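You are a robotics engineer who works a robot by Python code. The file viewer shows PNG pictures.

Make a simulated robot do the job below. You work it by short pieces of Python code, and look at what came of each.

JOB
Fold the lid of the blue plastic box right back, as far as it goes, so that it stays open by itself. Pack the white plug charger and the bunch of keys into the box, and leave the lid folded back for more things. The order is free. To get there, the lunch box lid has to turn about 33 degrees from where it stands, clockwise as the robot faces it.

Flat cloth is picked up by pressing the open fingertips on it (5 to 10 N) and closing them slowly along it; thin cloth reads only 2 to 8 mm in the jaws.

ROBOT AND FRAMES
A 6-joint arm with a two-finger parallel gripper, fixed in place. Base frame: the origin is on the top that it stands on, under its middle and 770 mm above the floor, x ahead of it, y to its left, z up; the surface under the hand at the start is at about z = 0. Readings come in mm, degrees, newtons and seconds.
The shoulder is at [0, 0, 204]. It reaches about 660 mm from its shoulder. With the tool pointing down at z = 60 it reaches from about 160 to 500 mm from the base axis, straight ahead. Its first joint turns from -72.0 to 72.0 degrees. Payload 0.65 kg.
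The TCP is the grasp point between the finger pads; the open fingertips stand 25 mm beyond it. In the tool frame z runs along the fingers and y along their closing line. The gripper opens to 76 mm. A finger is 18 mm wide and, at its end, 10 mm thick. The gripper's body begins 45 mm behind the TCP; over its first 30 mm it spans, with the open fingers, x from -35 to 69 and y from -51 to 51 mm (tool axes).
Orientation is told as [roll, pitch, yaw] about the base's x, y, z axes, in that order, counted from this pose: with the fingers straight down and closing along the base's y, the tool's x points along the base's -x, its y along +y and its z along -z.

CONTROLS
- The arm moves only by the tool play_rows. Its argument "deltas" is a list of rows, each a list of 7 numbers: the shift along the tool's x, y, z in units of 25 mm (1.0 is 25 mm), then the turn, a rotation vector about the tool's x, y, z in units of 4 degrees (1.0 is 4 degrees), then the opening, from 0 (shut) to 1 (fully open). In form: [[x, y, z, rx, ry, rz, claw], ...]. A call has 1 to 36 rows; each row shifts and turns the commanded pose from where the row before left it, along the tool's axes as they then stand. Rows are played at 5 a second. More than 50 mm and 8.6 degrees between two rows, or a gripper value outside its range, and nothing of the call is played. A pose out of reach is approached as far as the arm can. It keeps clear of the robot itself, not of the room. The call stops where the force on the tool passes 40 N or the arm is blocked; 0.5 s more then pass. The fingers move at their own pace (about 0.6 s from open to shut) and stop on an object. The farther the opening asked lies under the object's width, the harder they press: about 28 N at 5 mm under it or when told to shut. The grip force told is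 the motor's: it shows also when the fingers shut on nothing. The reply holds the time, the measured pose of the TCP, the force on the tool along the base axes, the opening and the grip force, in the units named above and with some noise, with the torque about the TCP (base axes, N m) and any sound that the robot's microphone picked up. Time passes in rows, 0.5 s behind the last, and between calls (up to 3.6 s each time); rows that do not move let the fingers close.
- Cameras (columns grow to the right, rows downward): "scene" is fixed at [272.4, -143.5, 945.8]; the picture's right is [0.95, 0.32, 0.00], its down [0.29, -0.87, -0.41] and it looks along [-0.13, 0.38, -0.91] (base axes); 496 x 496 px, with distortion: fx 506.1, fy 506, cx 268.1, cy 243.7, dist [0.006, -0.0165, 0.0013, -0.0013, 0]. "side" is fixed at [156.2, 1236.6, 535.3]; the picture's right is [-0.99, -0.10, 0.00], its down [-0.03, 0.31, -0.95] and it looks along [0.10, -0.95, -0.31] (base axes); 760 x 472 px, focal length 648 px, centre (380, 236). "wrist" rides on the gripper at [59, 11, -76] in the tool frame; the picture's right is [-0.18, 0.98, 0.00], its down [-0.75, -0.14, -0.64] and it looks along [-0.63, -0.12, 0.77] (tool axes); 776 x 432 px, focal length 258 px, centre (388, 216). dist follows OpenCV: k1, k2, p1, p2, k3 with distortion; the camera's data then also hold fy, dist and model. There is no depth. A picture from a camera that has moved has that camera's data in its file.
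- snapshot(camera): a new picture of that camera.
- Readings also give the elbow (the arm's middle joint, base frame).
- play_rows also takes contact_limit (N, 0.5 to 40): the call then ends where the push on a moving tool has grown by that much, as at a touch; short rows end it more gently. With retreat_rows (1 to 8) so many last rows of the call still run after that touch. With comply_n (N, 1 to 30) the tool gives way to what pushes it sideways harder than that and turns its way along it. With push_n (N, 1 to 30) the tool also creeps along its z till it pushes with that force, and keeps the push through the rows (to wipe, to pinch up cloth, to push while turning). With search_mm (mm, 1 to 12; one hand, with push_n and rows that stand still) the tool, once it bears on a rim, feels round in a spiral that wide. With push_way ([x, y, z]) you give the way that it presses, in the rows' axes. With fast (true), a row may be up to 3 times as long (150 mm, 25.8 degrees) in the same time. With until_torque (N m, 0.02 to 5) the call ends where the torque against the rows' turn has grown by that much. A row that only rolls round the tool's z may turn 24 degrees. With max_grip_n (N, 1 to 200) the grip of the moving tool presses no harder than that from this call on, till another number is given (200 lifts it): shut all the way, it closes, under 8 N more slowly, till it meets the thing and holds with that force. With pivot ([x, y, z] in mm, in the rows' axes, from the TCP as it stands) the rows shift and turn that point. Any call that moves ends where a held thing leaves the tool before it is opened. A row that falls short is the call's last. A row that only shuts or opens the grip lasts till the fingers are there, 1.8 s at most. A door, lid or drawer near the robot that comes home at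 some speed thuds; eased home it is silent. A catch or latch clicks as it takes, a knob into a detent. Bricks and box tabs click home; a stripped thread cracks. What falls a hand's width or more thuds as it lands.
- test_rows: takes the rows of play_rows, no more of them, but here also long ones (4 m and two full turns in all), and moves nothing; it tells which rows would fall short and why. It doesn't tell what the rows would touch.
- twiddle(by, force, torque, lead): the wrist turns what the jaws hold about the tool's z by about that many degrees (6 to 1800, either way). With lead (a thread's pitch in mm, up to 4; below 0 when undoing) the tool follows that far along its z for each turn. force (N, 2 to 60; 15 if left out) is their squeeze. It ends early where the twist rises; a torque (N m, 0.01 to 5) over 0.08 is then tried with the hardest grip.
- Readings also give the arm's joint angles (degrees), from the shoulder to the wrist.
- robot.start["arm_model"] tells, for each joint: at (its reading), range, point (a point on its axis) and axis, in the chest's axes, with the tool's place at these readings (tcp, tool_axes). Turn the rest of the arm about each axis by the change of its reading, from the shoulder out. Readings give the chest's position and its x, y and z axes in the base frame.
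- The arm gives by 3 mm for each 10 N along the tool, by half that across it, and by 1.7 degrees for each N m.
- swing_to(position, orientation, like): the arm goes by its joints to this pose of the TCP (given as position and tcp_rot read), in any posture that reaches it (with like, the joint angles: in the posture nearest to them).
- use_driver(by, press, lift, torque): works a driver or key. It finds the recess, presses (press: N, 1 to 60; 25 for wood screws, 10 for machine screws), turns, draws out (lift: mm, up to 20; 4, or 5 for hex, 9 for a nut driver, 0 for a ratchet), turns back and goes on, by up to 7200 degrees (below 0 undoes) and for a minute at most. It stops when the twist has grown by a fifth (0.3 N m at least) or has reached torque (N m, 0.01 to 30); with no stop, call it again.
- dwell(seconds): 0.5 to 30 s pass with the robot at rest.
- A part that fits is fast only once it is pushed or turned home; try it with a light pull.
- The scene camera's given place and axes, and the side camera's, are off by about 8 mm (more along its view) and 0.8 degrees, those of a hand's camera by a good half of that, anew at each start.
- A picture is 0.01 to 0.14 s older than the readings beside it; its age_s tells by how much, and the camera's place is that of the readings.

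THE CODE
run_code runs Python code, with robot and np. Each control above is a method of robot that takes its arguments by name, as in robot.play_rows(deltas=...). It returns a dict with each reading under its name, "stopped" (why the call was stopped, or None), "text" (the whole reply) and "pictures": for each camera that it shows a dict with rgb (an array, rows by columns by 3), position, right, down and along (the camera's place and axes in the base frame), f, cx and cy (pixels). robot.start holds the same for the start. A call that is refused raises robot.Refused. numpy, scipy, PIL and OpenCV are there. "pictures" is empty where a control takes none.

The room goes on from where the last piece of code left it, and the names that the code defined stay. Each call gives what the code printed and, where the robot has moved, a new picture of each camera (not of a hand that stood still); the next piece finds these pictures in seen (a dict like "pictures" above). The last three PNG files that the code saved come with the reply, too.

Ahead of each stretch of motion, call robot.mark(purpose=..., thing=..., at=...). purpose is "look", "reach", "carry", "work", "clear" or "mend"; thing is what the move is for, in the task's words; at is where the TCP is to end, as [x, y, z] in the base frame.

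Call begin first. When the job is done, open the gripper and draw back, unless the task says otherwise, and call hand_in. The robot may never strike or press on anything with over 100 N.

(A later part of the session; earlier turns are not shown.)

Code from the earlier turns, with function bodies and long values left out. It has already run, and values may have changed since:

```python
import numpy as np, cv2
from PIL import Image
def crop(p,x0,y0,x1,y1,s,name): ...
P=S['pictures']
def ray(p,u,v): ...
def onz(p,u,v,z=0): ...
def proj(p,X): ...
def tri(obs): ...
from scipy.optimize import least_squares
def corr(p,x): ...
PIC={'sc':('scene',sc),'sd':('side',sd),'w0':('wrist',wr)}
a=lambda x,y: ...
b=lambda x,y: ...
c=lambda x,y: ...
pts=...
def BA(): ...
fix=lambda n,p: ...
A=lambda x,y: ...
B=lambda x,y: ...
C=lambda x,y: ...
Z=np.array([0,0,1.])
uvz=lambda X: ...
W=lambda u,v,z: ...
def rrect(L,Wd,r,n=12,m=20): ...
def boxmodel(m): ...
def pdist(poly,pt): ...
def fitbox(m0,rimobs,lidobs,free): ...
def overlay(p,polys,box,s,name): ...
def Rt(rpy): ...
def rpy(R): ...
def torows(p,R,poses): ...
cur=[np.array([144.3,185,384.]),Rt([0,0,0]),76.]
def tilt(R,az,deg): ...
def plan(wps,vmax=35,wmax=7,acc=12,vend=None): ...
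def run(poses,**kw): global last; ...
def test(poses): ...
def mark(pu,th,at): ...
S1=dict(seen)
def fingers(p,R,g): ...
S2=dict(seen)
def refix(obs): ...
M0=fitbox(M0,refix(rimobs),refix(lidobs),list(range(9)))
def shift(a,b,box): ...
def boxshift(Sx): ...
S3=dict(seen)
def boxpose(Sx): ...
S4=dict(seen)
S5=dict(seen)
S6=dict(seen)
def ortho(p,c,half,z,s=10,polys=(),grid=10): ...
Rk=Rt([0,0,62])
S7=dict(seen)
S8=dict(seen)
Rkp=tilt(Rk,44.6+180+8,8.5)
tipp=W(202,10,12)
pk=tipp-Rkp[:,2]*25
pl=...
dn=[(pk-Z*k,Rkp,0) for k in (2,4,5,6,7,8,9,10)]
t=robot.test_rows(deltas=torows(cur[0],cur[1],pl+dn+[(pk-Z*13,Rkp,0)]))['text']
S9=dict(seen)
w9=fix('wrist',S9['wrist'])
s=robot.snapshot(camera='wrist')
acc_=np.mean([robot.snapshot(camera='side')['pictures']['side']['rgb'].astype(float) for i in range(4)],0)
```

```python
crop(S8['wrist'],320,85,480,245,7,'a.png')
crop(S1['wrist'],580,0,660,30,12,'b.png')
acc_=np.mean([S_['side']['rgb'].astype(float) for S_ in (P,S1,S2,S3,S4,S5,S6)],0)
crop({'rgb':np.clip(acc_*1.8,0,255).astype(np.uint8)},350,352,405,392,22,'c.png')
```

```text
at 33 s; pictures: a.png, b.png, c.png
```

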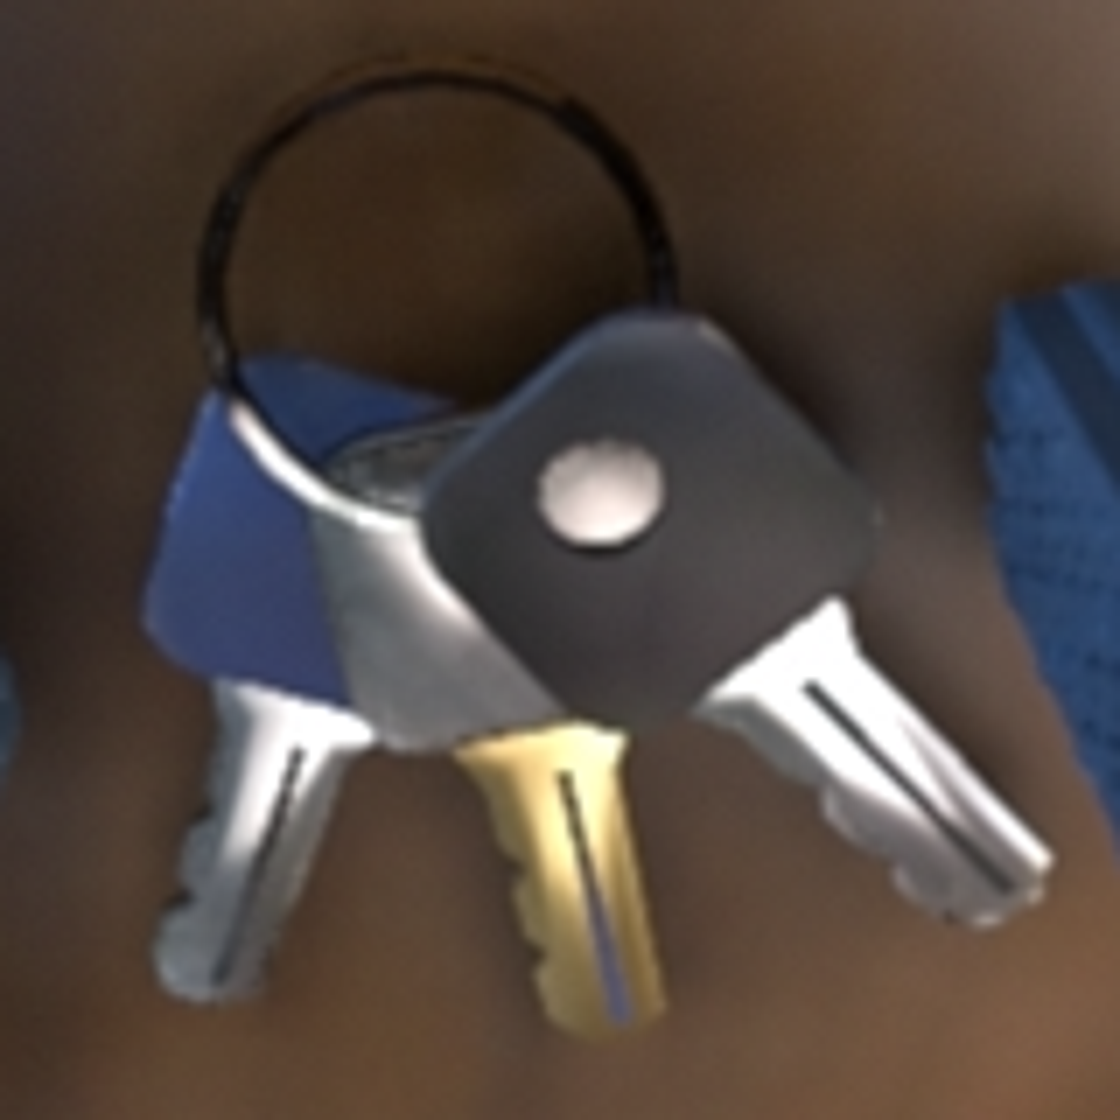

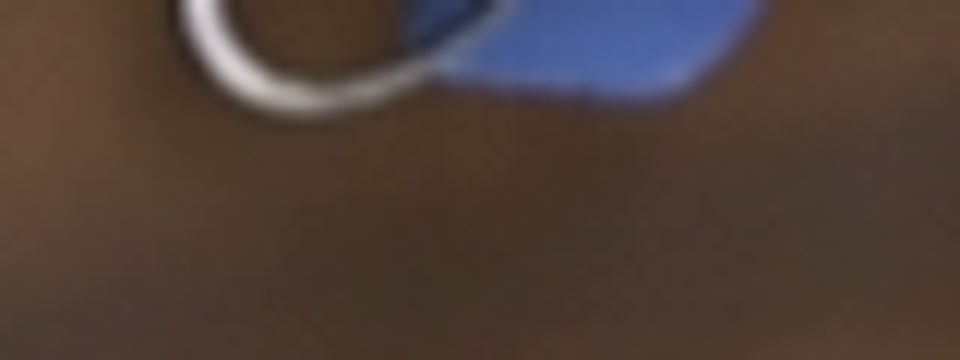

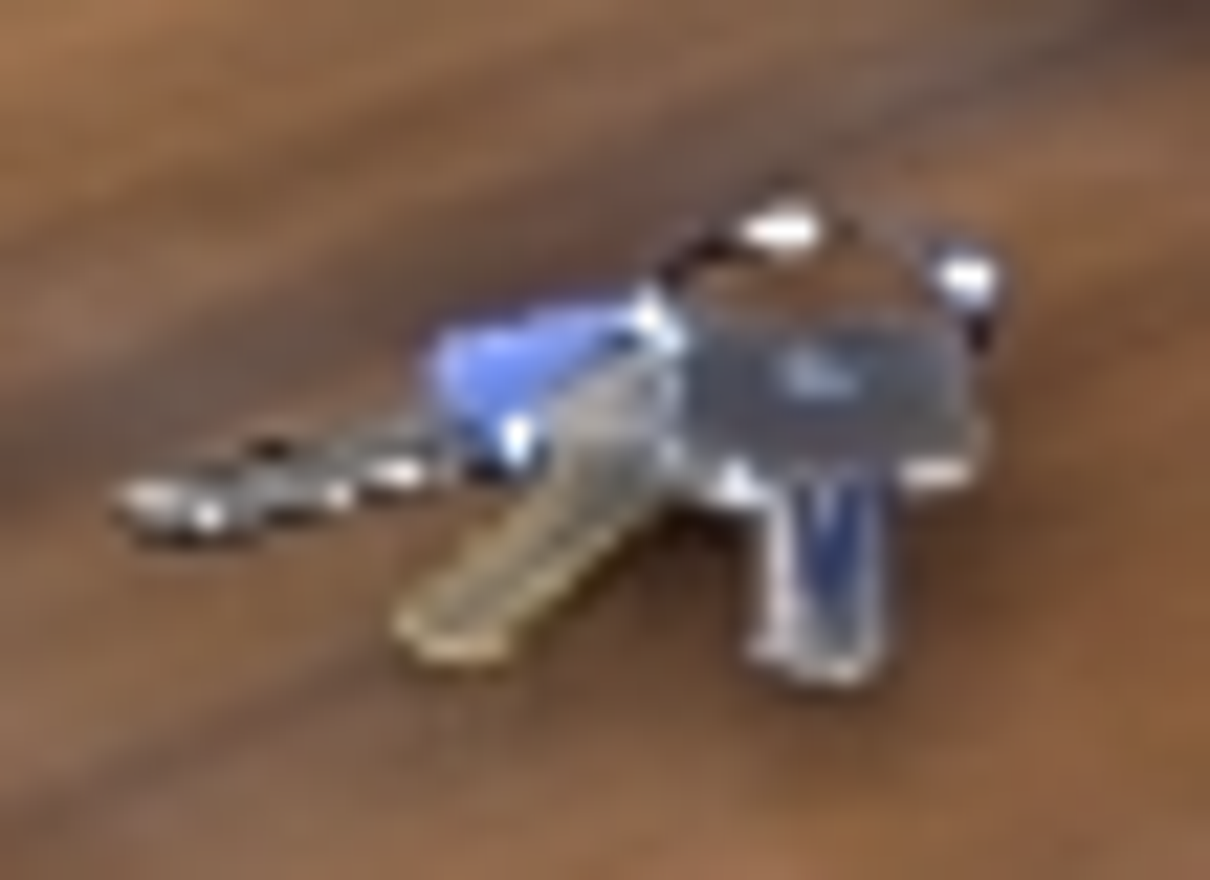

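```python
PIC['w7']=('wrist',S7['wrist']);PIC['w8']=('wrist',S8['wrist'])
e7=lambda x,y:('w7',320+x/7,55+y/7);e8=lambda x,y:('w8',320+x/7,85+y/7);es=lambda x,y:('sd',350+x/22,352+y/22)
pts['kb']=[('sc',180+915/6,190+237/6),es(815,375),('w0',220+1016/4,412/4),e7(543,474),e8(601,492)]
pts['kb1']=[e7(712,640),e8(810,686),es(828,500)]
pts['kb2']=[e7(880,822),e8(1010,890),es(838,650)]
pts['kg1']=[e7(520,722),e8(564,773)]
pts['kg2']=[e7(570,945),e8(622,1024),es(465,630)]
pts['ku1']=[e7(309,705),e8(300,752)]
pts['ku2']=[e7(242,915),e8(216,982),es(175,495)]
pts['kuc']=[e7(184,585),e8(143,620)]
CX=BA()
cam=lambda k:fix(*PIC[k])
ro=[e7(*q) for q in [(410,140),(243,300),(290,190),(520,175),(588,300),(275,435),(350,490)]]+[e8(*q) for q in [(430,76),(210,290),(270,145),(570,118),(664,280),(270,460),(360,515)]]+[es(*q) for q in [(785,228),(965,277),(665,280)]]
def rf(x):
    t=np.linspace(0,2*np.pi,80);c_=np.c_[x[0]+x[3]*np.cos(t),x[1]+x[3]*np.sin(t),np.full(80,x[2])]
    return [pdist(proj(cam(k),c_),np.array([u,v])) for k,u,v in ro]
s=least_squares(rf,[250,299,5,13]);print('ring',s.x.round(1),s.fun.round(1))
```

```text
cost 61.41133130345114 182 max 5.481810742904618
[[ 4.78 -4.75  1.6  -0.74 -0.65  0.12]
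 [-2.88 -5.44 -5.44 -0.19 -0.42  0.14]
 [-0.96  4.69  5.24  0.12  0.53 -0.79]] [71.72536113 43.41794463]
corner [324.9 505.3  -1.9]
lap1 [  74.2 -188.7   14.4]
lap2 [-93.2 -47.9  14.9]
pr1 [409.  284.8  10.6]
pr2 [422.  298.4  10.7]
chtop [443.9 263.9  22.3]
tabf [189.5 155.6 179.7]
tabn [143.  109.3 179.4]
kb [249.4 312.8   5.5]
kbt [243.6 355.5   6.1]
kgt [273.3 350.2   3.2]
kut [ 2.979e+02  3.283e+02 -1.000e-01]
kb1 [246.7 330.7   5.7]
kb2 [244.2 352.1   6.2]
kg1 [259.8 322.9  13. ]
kg2 [272.1 347.7   4.2]
ku1 [271.  312.3  13.2]
ku2 [294.3 328.6   2.1]
kuc [270.  299.   17.2]
ring [250.  298.6   7.4  11.9] [ 2.6 -0.8  1.4  3.2  1.6 -1.5 -2.5 -2.   0.2 -0.8 -2.1 -1.6  2.   1.7
 -2.4 -0.3  0.2]
at 33 s; pictures: none, as the robot has not moved
```

```python
for k in ('kg1','ku1','kuc'): pts.pop(k)
for k in pts: pts[k]=[o for o in pts[k] if o[0]!='w7']
CX=BA()
s9=robot.snapshot(camera='wrist')['pictures']['wrist'];w9b=fix('wrist',s9)
Rk2=Rt([0,0,7]);kc2=np.array([257.6,320.5,0])
F=fingers(kc2+Z*25,Rk2,76)
Image.fromarray(np.concatenate([ortho(fix('wrist',S9['wrist']),(260,322),54,5.5,8,F),ortho(w9b,(260,322),54,5.5,8,F)],1)).save('a.png')
```

```text
cost 34.817432629686685 160 max 5.370923684016712
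[[ 4.48 -4.3   0.79 -0.7  -0.63  0.1 ]
 [-3.74 -3.91 -6.14 -0.12 -0.38  0.2 ]
 [-0.95  4.96  4.98  0.19  0.58 -0.71]] [71.78582869 43.10019917]
corner [325.2 506.3  -1.8]
lap1 [  73.8 -188.6   13.8]
lap2 [-93.4 -47.8  14.5]
pr1 [409.1 285.1  11.2]
pr2 [421.9 298.7  11.4]
chtop [443.9 264.2  22.9]
tabf [189.4 156.  179.4]
tabn [142.9 109.5 179.2]
kb [250.  313.3   5. ]
kbt [243.6 356.3   6. ]
kgt [273.4 351.    3.1]
kut [ 2.982e+02  3.289e+02 -2.000e-01]
kb1 [247.3 331.4   5.4]
kb2 [244.9 352.9   6. ]
kg2 [273.2 348.8   3.9]
ku2 [295.2 329.1   1.8]
at 33 s; pictures: a.png
```

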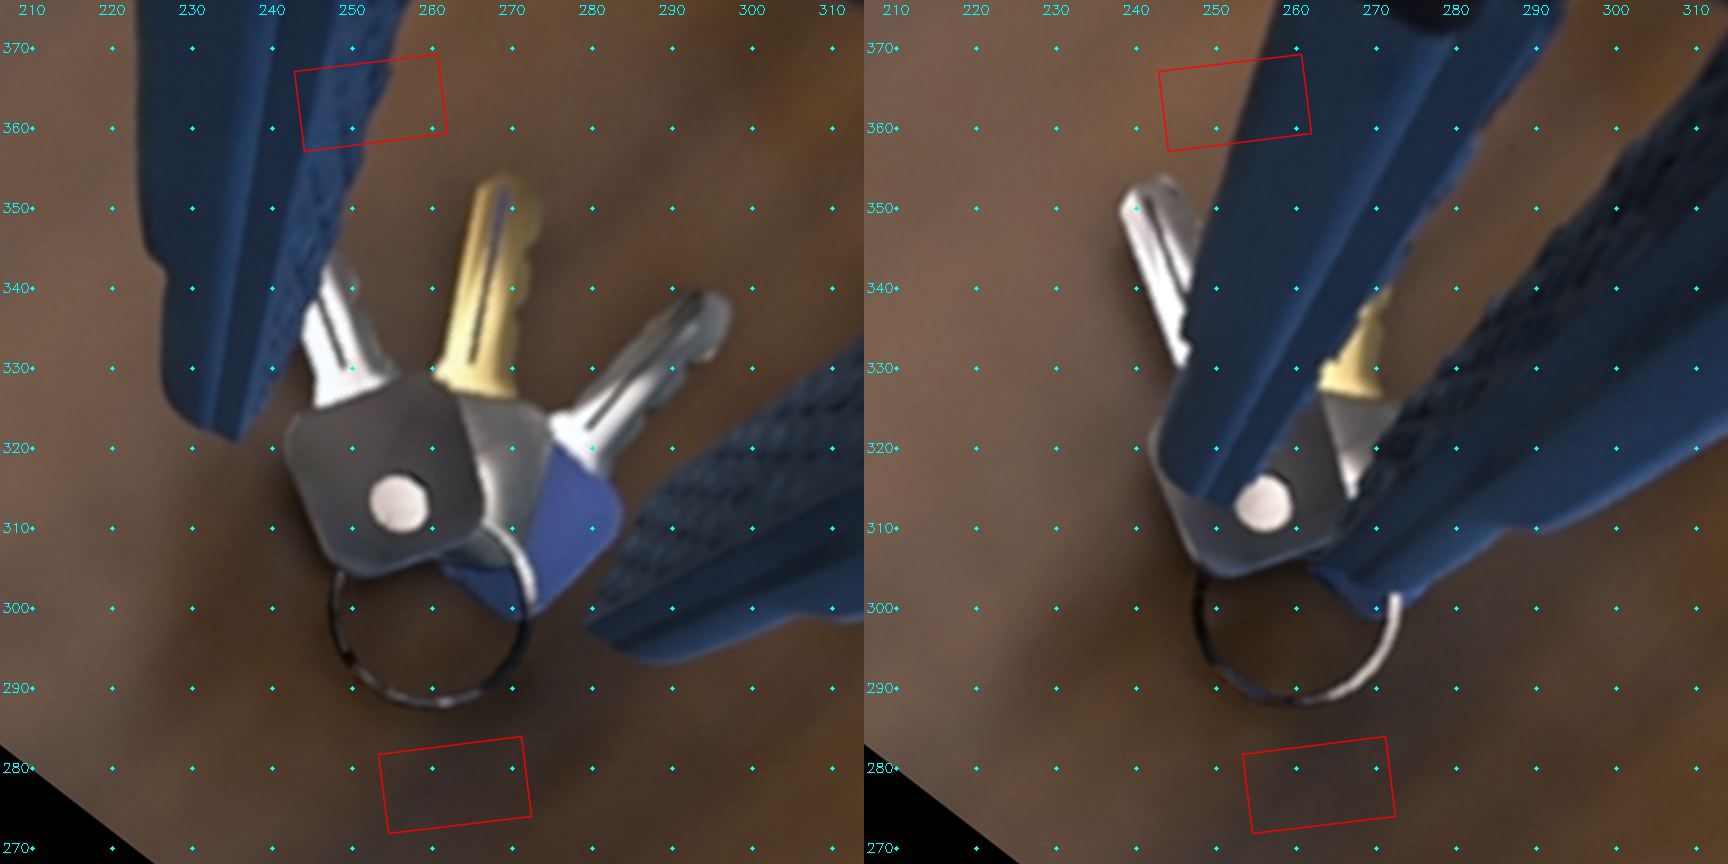

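```python
Rk2=Rt([0,0,4]);kc2=np.array([258.4,320.7,0])
cur[2]=76
pl=plan([(kc2+Z*40,Rk2,76)],wmax=8,acc=16)
mark('mend','bunch of keys',kc2+Z*24)
r=run(pl)
s=robot.snapshot(camera='wrist')['pictures']['wrist']
Image.fromarray(ortho(fix('wrist',s),(260,322),54,5.5,10,fingers(np.array(r['position']),Rk2,76)+fingers(np.array(r['position']),Rk2,60))).save('a.png')
```

```text
10 rows; t: 35.3
position: [257.8, 318.8, 39.8]
tcp_rot: [-0.1, 0.0, 4.1]
ft_force: [-0.7, 0.7, -0.1]
wrist_torque: [-0.01, 0.03, 0.01]
gripper_width: 76.0
grip_force: 0.1
joint angles: [-51.2, 50.8, 0.0, 128.6, -0.1, 90.1, 47.1]
elbow: [98.1, 121.7, 329.7]
joints allow a turn about the tool's z of: [120.0, -220.0]
chest position: [0.2, 0.3, 204.9]
chest axes: [[1.0, 0.0, 0.0], [0.0, 1.0, 0.0], [0.0, 0.0, 1.0]]
cmd [258.4 320.7  40. ] [0. 0. 4.] uvz meas [407.4  46.   39.8]
at 35 s; pictures: scene, wrist, side, a.png
```

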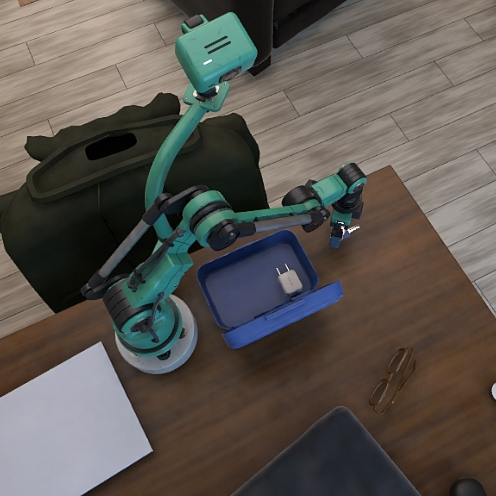

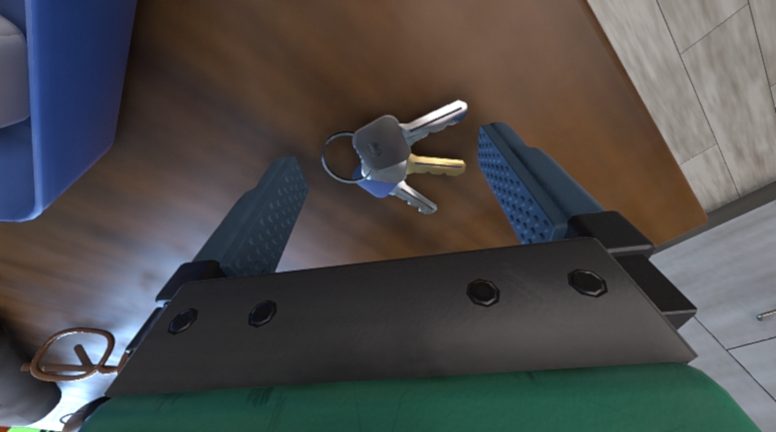

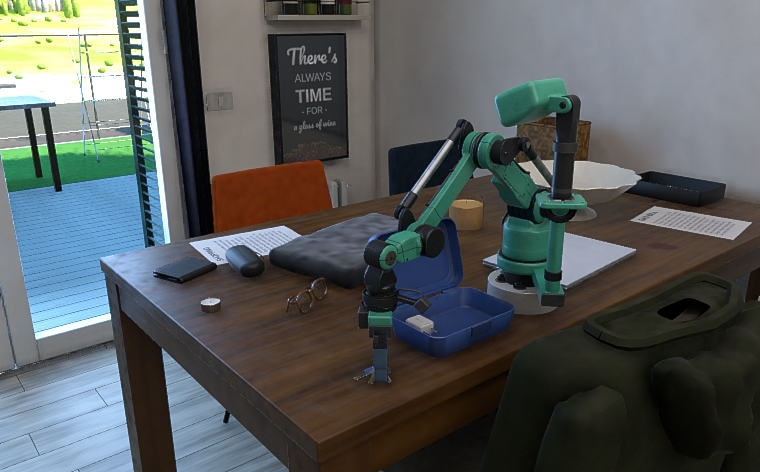

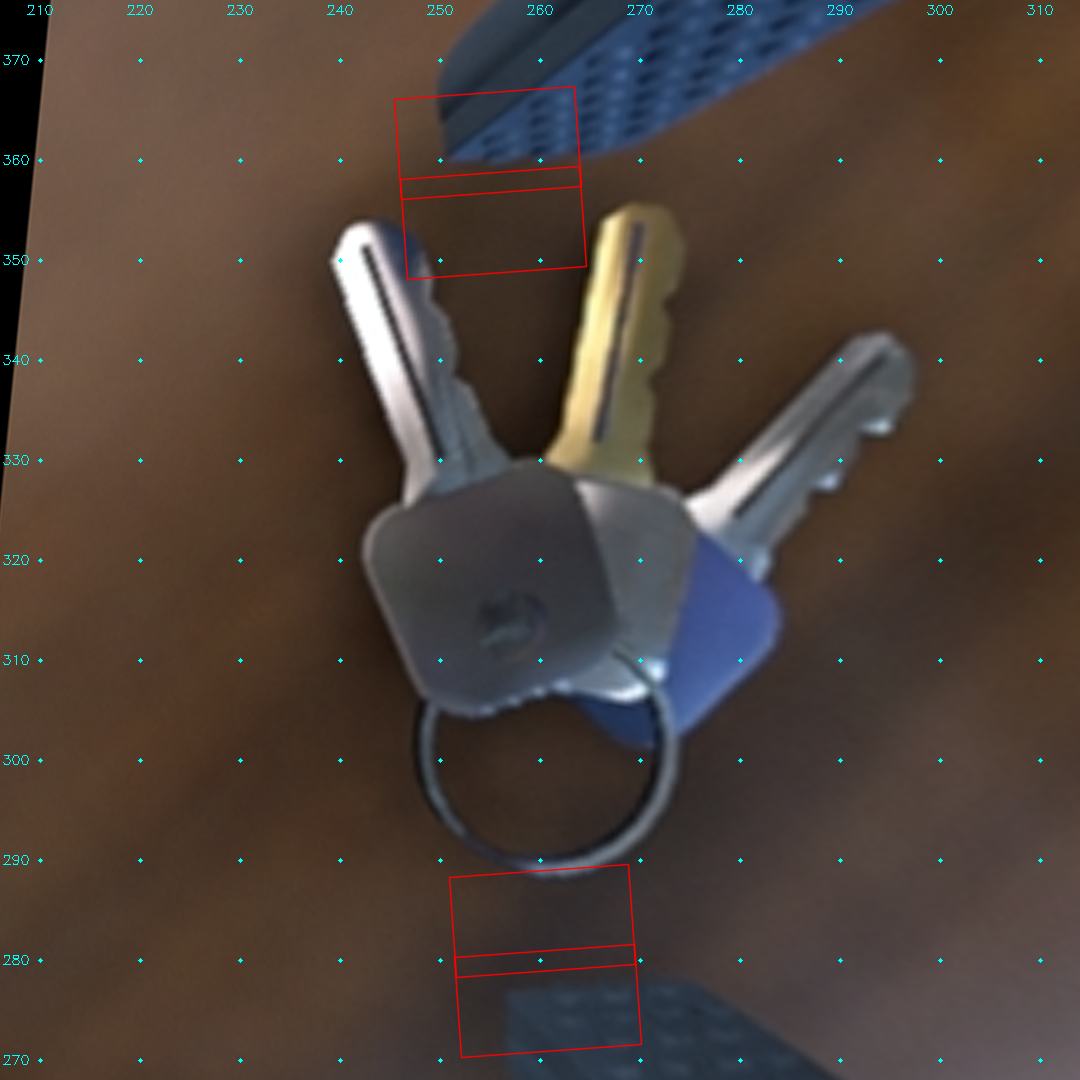

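```python
cur[0]=np.array(r['position'],float)
kc2=np.array([258.8,321.0,0])
pl=[(kc2+Z*z,Rk2,76) for z in (35.5,31,28,26.5,25.5,24.7,24,23.3,22.6,22)]
r=run(pl,contact_limit=3)
s=robot.snapshot(camera='wrist')['pictures']['wrist']
crop(s,270,70,530,260,5,'a.png')
if r['position'][2]<25.6:
    q=cur[0]-0.6*Z
    r=run([(q,cur[1],0),(q,cur[1],0),(q,cur[1],0),(q,cur[1],0)],max_grip_n=12)
    crop(robot.snapshot(camera='wrist')['pictures']['wrist'],270,70,530,260,5,'b.png')
```

```text
10 rows; t: 37.3
position: [258.9, 322.3, 24.2]
tcp_rot: [-0.2, 0.0, 4.2]
ft_force: [-0.2, 0.7, -0.3]
wrist_torque: [-0.01, 0.0, 0.0]
gripper_width: 76.0
grip_force: 0.1
joint angles: [-51.3, 54.1, 0.0, 130.6, -0.1, 90.1, 47.1]
elbow: [101.7, 125.8, 321.4]
joints allow a turn about the tool's z of: [120.0, -220.0]
chest position: [0.2, 0.3, 204.9]
chest axes: [[1.0, 0.0, 0.0], [0.0, 1.0, 0.0], [0.0, 0.0, 1.0]]
stopped in row 7: the force on the tool changed by as much as was asked; the commanded pose now lies on the row's line, as far along as the tool got
cmd [258.9 322.3  24.2] [-0.2  0.   4.2] uvz meas [410.6  47.7  24.2]
4 rows; t: 43.0
position: [258.9, 322.2, 24.1]
tcp_rot: [-0.1, 0.0, 4.2]
ft_force: [0.4, 0.7, 3.6]
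mean force: [-0.53, -0.22, 3.66]
wrist_torque: [0.0, 0.01, -0.02]
gripper_width: 59.4
grip_force: 9.9
joint angles: [-51.3, 54.1, 0.0, 130.7, 0.0, 90.0, 47.0]
elbow: [101.7, 125.8, 321.4]
joints allow a turn about the tool's z of: [120.0, -220.0]
chest position: [0.2, 0.3, 204.9]
chest axes: [[1.0, 0.0, 0.0], [0.0, 1.0, 0.0], [0.0, 0.0, 1.0]]
cmd [258.9 322.3  23.6] [-0.2  0.   4.2] uvz meas [410.6  47.6  24.1]
at 43 s; pictures: scene, wrist, side, a.png, b.png
```

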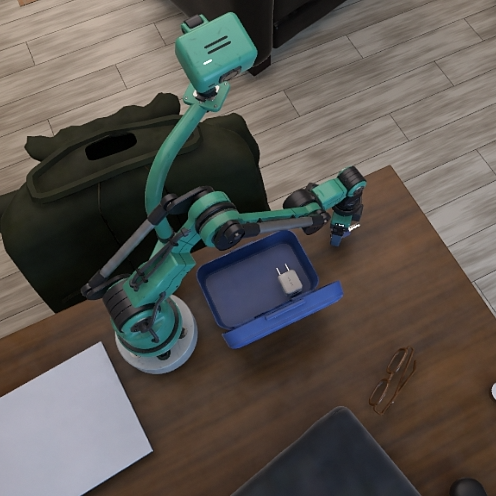

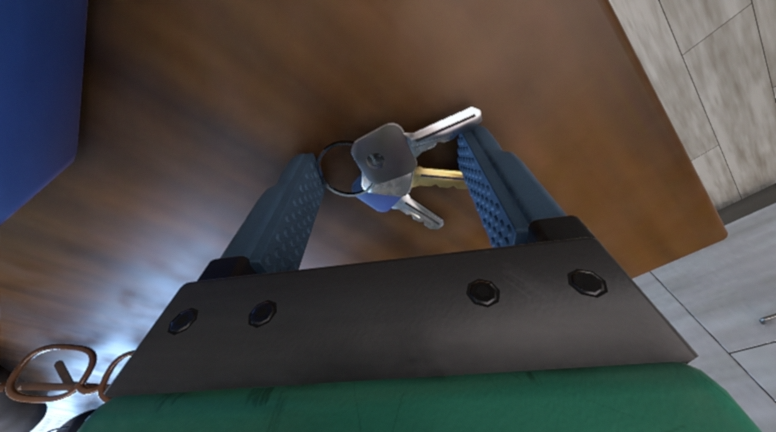

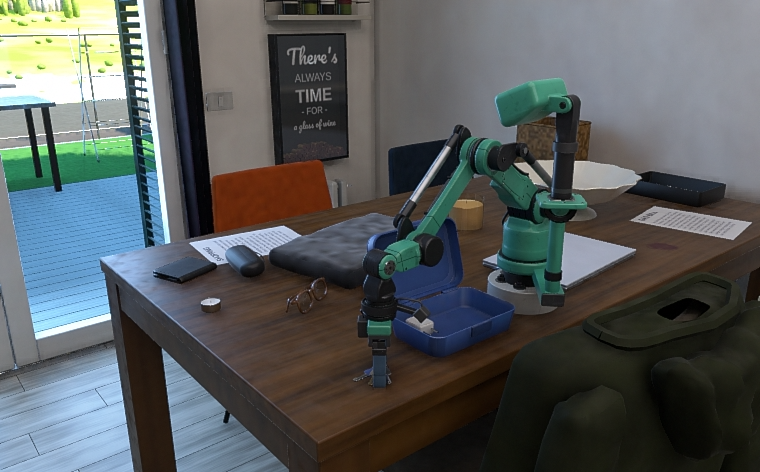

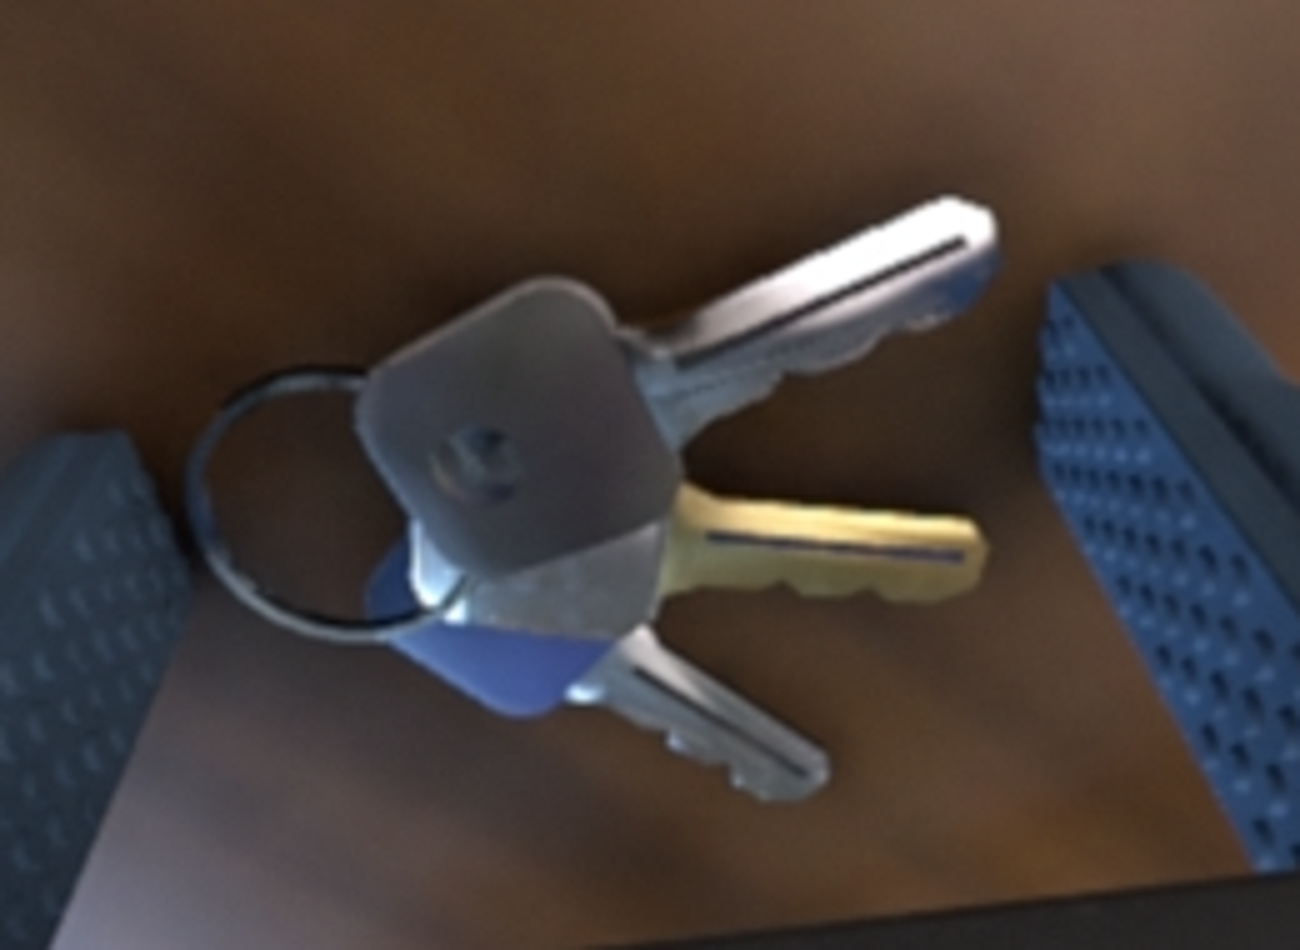

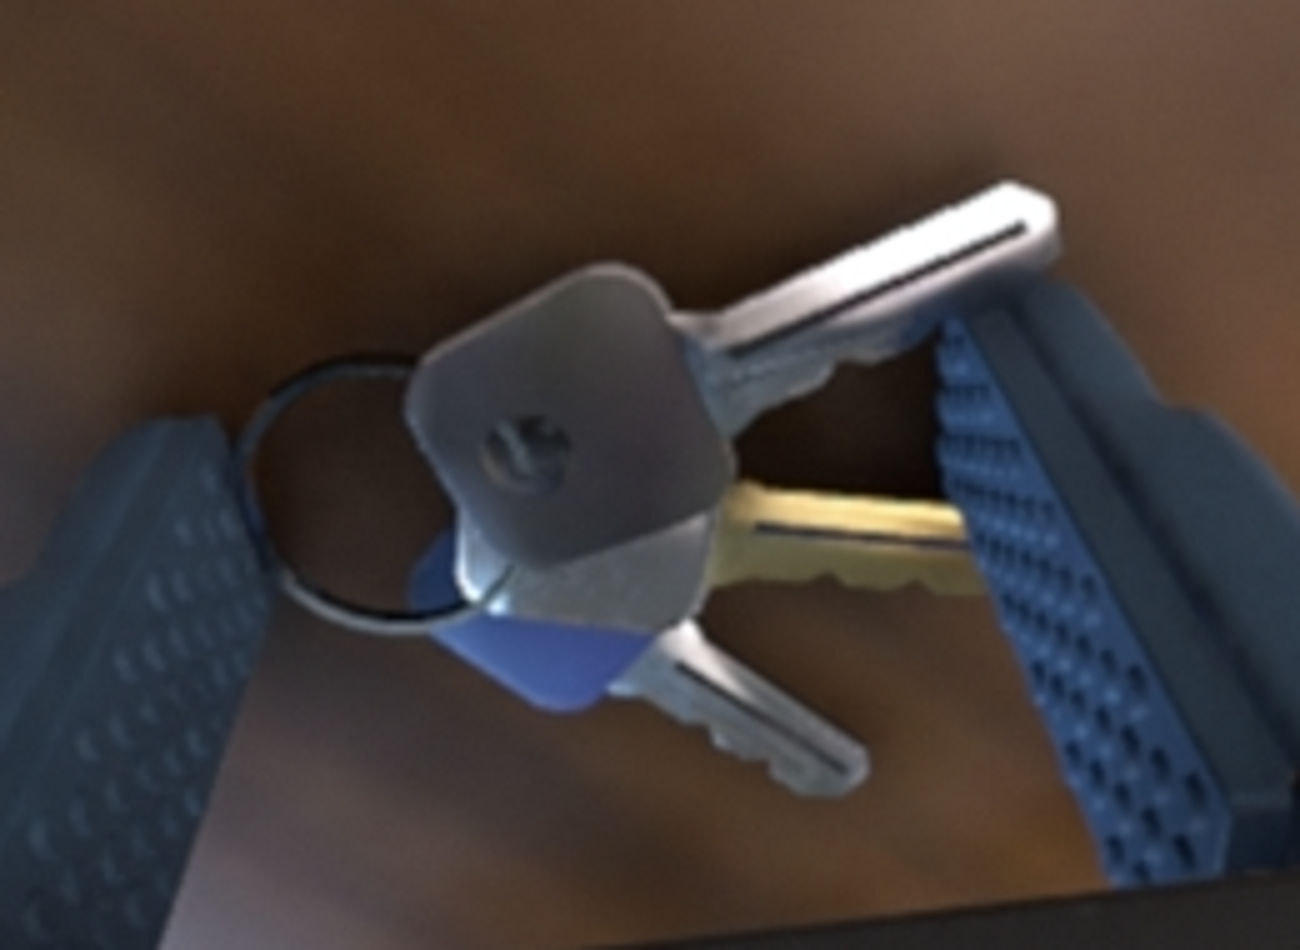

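```python
Rk3=Rt([0,0,0])
Rkp=tilt(Rk3,228,9.5)
tipp=W(198,12,14);pk=tipp-Rkp[:,2]*25
sv=list(cur)
up=[(cur[0]+Z*k,cur[1],0) for k in (2,6,12,18)]
cur[:]=up[-1]
pl=plan([(W(403,46,68),Rk2,0),(W(365,36,94),Rk2,0),(W(290,22,97),tilt(Rk3,228,3),0),(W(218,13,78),tilt(Rk3,228,8),0),(pk,Rkp,0)],vmax=22,acc=6,vend=4)
cur[:]=sv
dn=[(pk-Z*k,Rkp,0) for k in (2,4,5,6,7,8,9,10,11,12)]
t=robot.test_rows(deltas=torows(cur[0],cur[1],up+pl+dn+[(pk-Z*14,Rkp,0)]))['text'];print(t)
if t.startswith('every'):
    mark('carry','bunch of keys',pk-9*Z)
    r=run(up)
    crop(robot.snapshot(camera='wrist')['pictures']['wrist'],270,70,530,260,5,'b.png')
```

```text
every row is in reach
4 rows; t: 46.4
position: [258.9, 322.1, 41.8]
tcp_rot: [-0.1, 0.0, 4.2]
ft_force: [-0.6, -0.4, 0.6]
wrist_torque: [-0.01, 0.02, 0.01]
gripper_width: 59.3
grip_force: 10.1
joint angles: [-51.4, 51.0, 0.0, 127.5, 0.0, 90.0, 47.1]
elbow: [95.9, 120.8, 331.9]
joints allow a turn about the tool's z of: [120.0, -220.0]
chest position: [0.2, 0.3, 204.9]
chest axes: [[1.0, 0.0, 0.0], [0.0, 1.0, 0.0], [0.0, 0.0, 1.0]]
cmd [258.9 322.3  41.6] [-0.2  0.   4.2] uvz meas [410.5  47.6  41.8]
at 46 s; pictures: scene, wrist, side, b.png
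```

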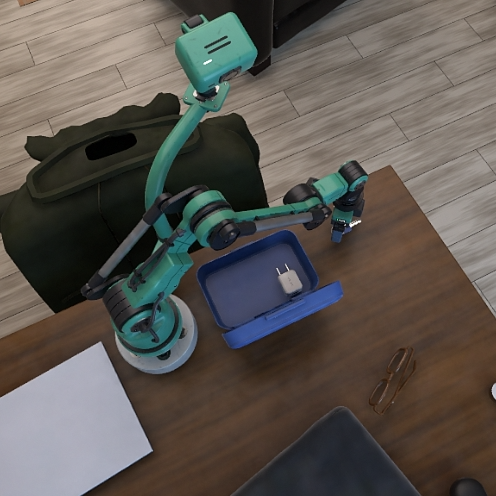

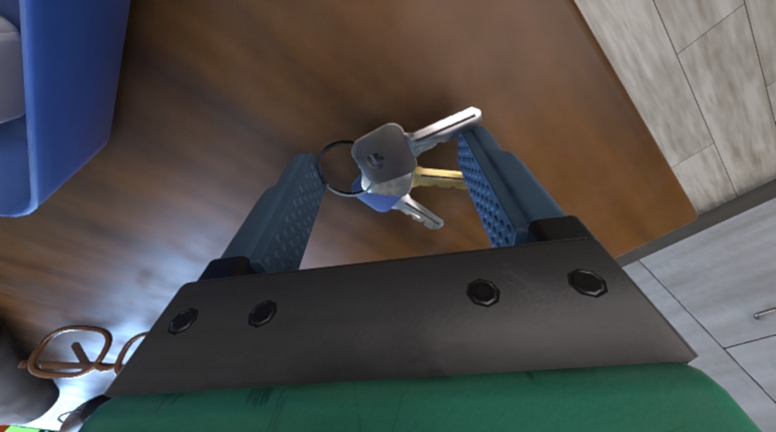

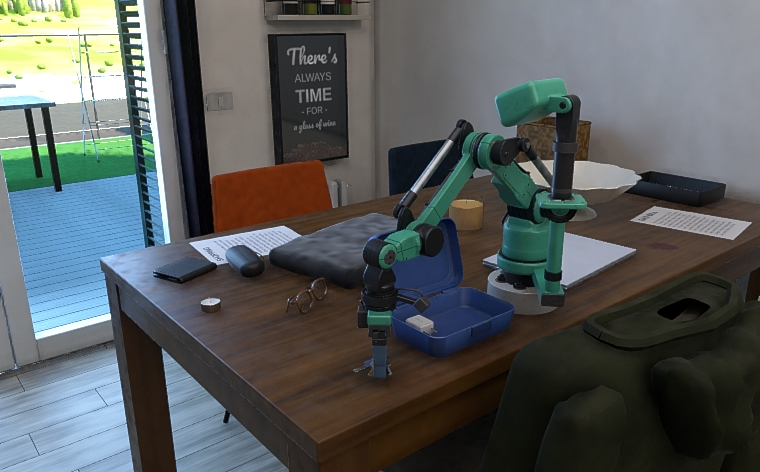

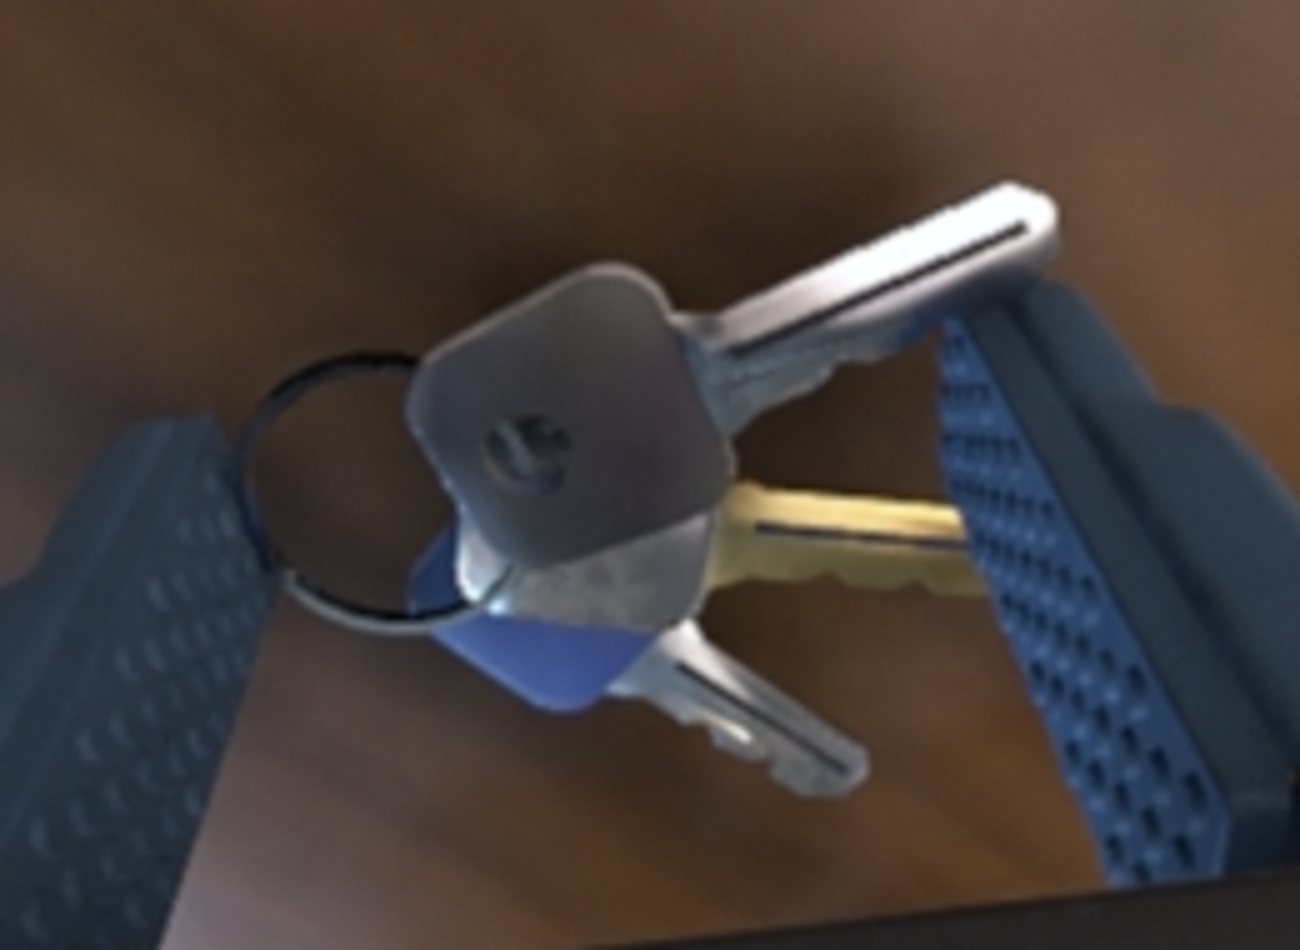

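```python
print('charger',uvz(onz(fix('scene',seen['scene']),290.5,282.5,22)))
Rkp=tilt(Rk3,230,8.5)
tipp=W(199,18,14);pk=tipp-Rkp[:,2]*25
pl=plan([(W(403,46,68),Rk2,0),(W(365,38,94),Rk2,0),(W(290,26,97),tilt(Rk3,230,3),0),(W(219,19,78),tilt(Rk3,230,7.5),0),(pk,Rkp,0)],vmax=22,acc=6,vend=4)
dn=[(pk-Z*k,Rkp,0) for k in (2,4,5,6,7,8,9,10)]
t=robot.test_rows(deltas=torows(cur[0],cur[1],pl+dn))['text'];print(t)
if t.startswith('every'):
    mark('carry','bunch of keys',pk-7*Z)
    r=run(pl)
    if not r['stopped']: r=run(dn,contact_limit=2)
```

```text
charger [266.2 -20.8  22. ]
every row is in reach
17 rows; t: 52.3
position: [131.0, 156.5, 39.6]
tcp_rot: [-6.1, 5.2, -0.4]
ft_force: [-0.7, -0.7, -0.9]
wrist_torque: [-0.01, -0.02, -0.02]
gripper_width: 59.3
grip_force: 9.8
joint angles: [-49.7, 18.7, 0.0, 161.4, 0.1, 98.2, 49.9]
elbow: [42.6, 48.3, 390.3]
joints allow a turn about the tool's z of: [120.0, -220.0]
chest position: [0.2, 0.3, 204.9]
chest axes: [[1.0, 0.0, 0.0], [0.0, 1.0, 0.0], [0.0, 0.0, 1.0]]
cmd [131.4 155.4  38.7] [-6.5  5.5 -0.3] uvz meas [203.2  19.5  39.6]
8 rows; t: 53.9
position: [130.6, 156.2, 33.6]
tcp_rot: [-6.0, 5.2, -0.7]
ft_force: [0.4, 0.1, 0.2]
wrist_torque: [0.0, 0.0, 0.0]
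gripper_width: 59.1
grip_force: 10.7
joint angles: [-49.9, 21.2, 0.0, 164.2, 0.1, 98.0, 50.2]
elbow: [47.6, 52.1, 390.0]
joints allow a turn about the tool's z of: [120.0, -220.0]
chest position: [0.2, 0.3, 204.9]
chest axes: [[1.0, 0.0, 0.0], [0.0, 1.0, 0.0], [0.0, 0.0, 1.0]]
stopped in row 6: the force on the tool changed by as much as was asked; the commanded pose now lies on the row's line, as far along as the tool got
cmd [130.6 156.2  33.6] [-6.   5.2 -0.7] uvz meas [202.7  19.5  33.6]
at 54 s; pictures: scene, wrist, side
```

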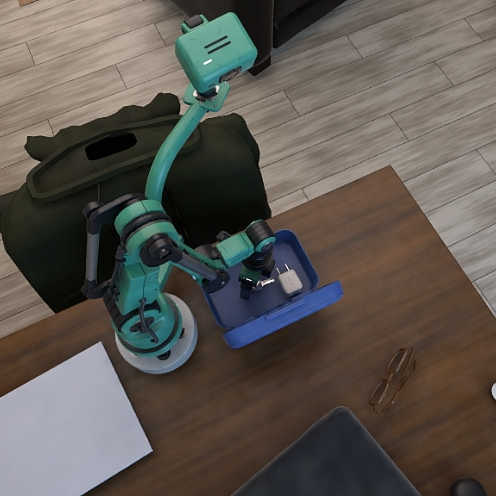

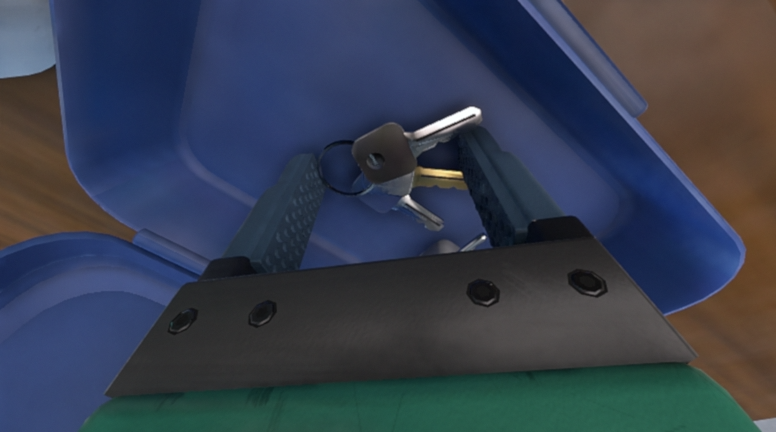

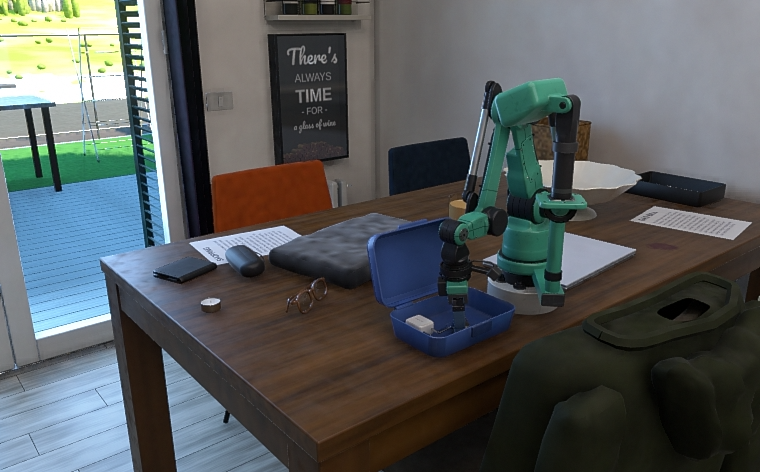

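```python
pend=W(225,35,260)
mark('clear','bunch of keys',pend)
r=run([(cur[0],cur[1],76)])
crop(robot.snapshot(camera='wrist')['pictures']['wrist'],270,70,530,260,5,'b.png')
```

```text
1 rows; t: 54.6
position: [130.8, 156.3, 34.1]
tcp_rot: [-6.1, 5.7, -0.4]
ft_force: [0.4, -0.5, 1.6]
mean force: [-0.05, -0.16, 1.12]
wrist_torque: [0.1, -0.02, 0.03]
gripper_width: 76.1
grip_force: 0.1
joint angles: [-49.6, 21.2, 0.0, 163.9, 0.4, 98.3, 49.9]
elbow: [47.6, 52.1, 390.0]
joints allow a turn about the tool's z of: [120.0, -220.0]
chest position: [0.2, 0.3, 204.9]
chest axes: [[1.0, 0.0, 0.0], [0.0, 1.0, 0.0], [0.0, 0.0, 1.0]]
cmd [130.6 156.2  33.6] [-6.   5.2 -0.7] uvz meas [202.9  19.4  34.1]
at 55 s; pictures: scene, wrist, side, b.png
```

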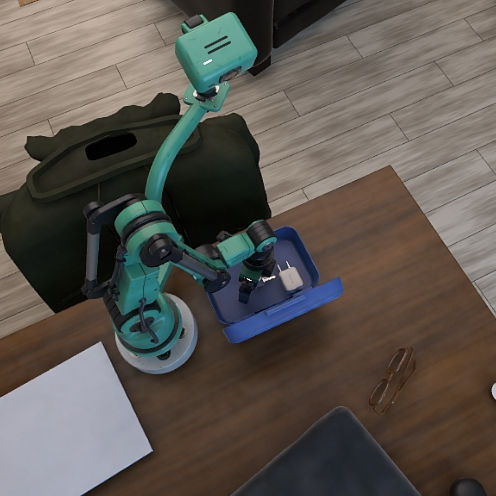

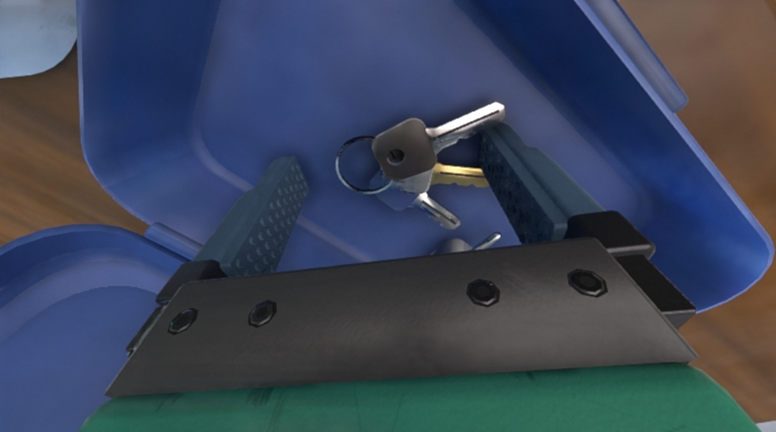

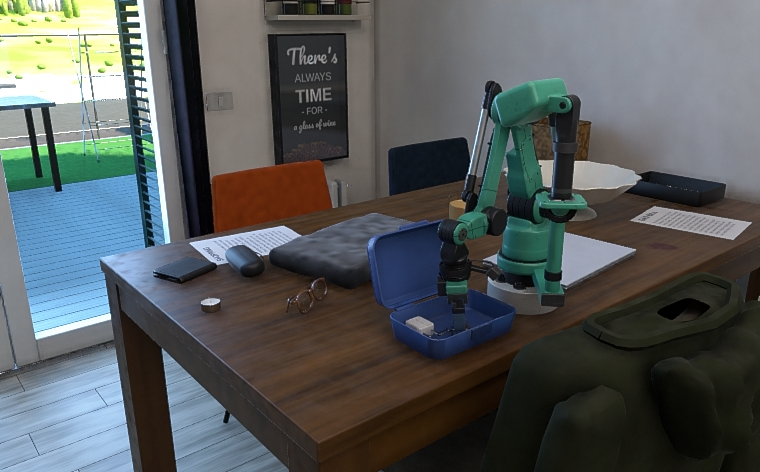

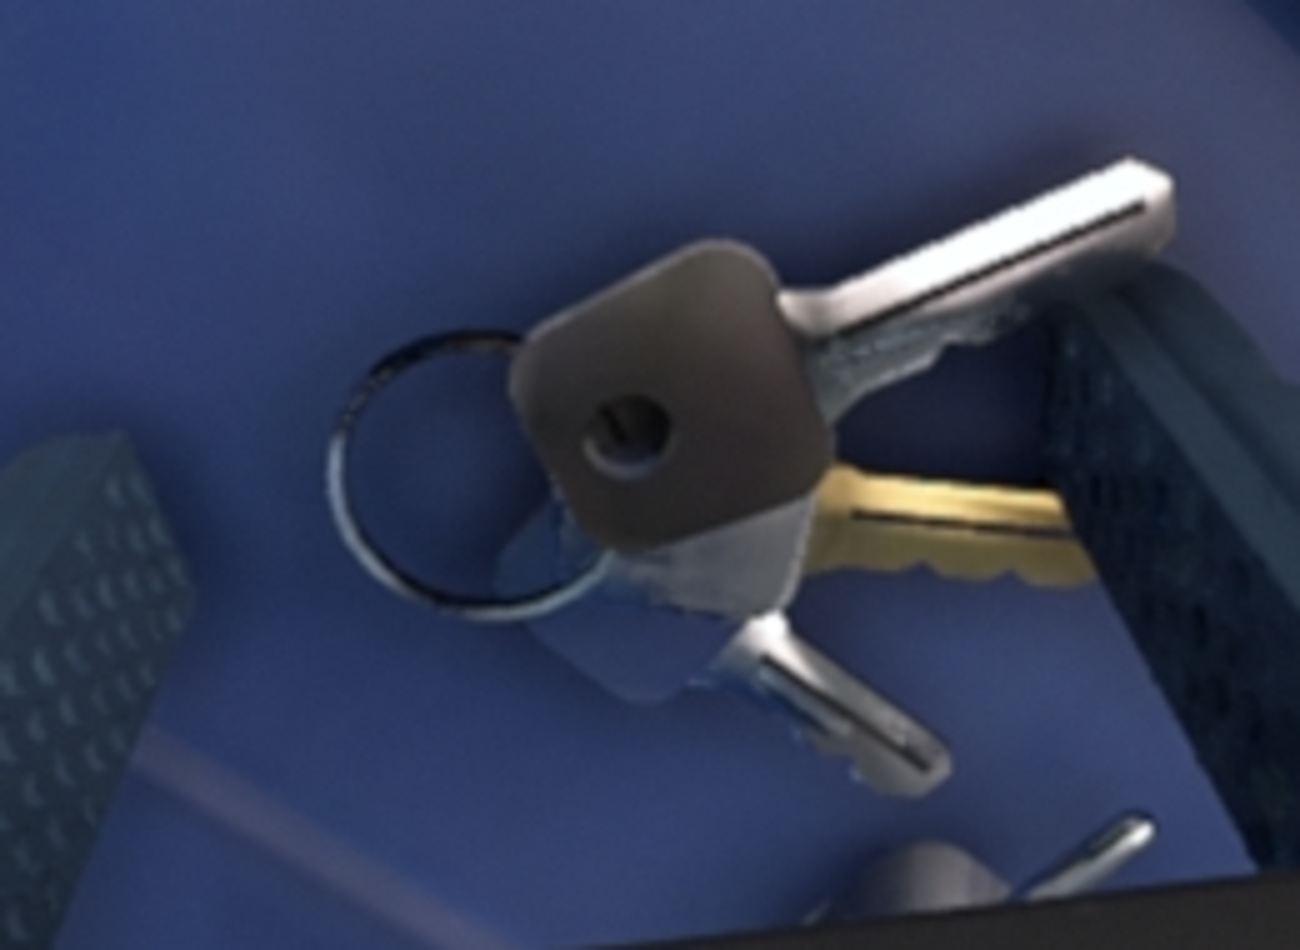

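```python
S10={k:robot.snapshot(camera=k)['pictures'][k] for k in ('scene','side','wrist')}
boxshift(S10)
M1=M0.copy();M1[8]=104;M1[0]+=5;M1[1]+=4
rim,lid=boxmodel(M1)
F=fingers(np.array(r['position']),Rt(r['tcp_rot']),76)
print([f[:,2].min().round(1) for f in F])
overlay(fix('side',S10['side']),[rim,lid]+F,(355,200,530,370),7,'a.png')
overlay(fix('scene',S10['scene']),[rim,lid]+F,(185,210,355,360),7,'b.png')
crop(S10['wrist'],270,70,530,260,5,'c.png')
```

```text
{'backfar': (-0.875, 1.25, 0.94), 'frontfar': (-1.75, 2.125, 0.75), 'frontnear': (0.875, 2.5, 0.85), 'latch': (-0.875, 2.375, 0.87)}
[np.float64(3.4), np.float64(12.5)]
at 55 s; pictures: a.png, b.png, c.png
```

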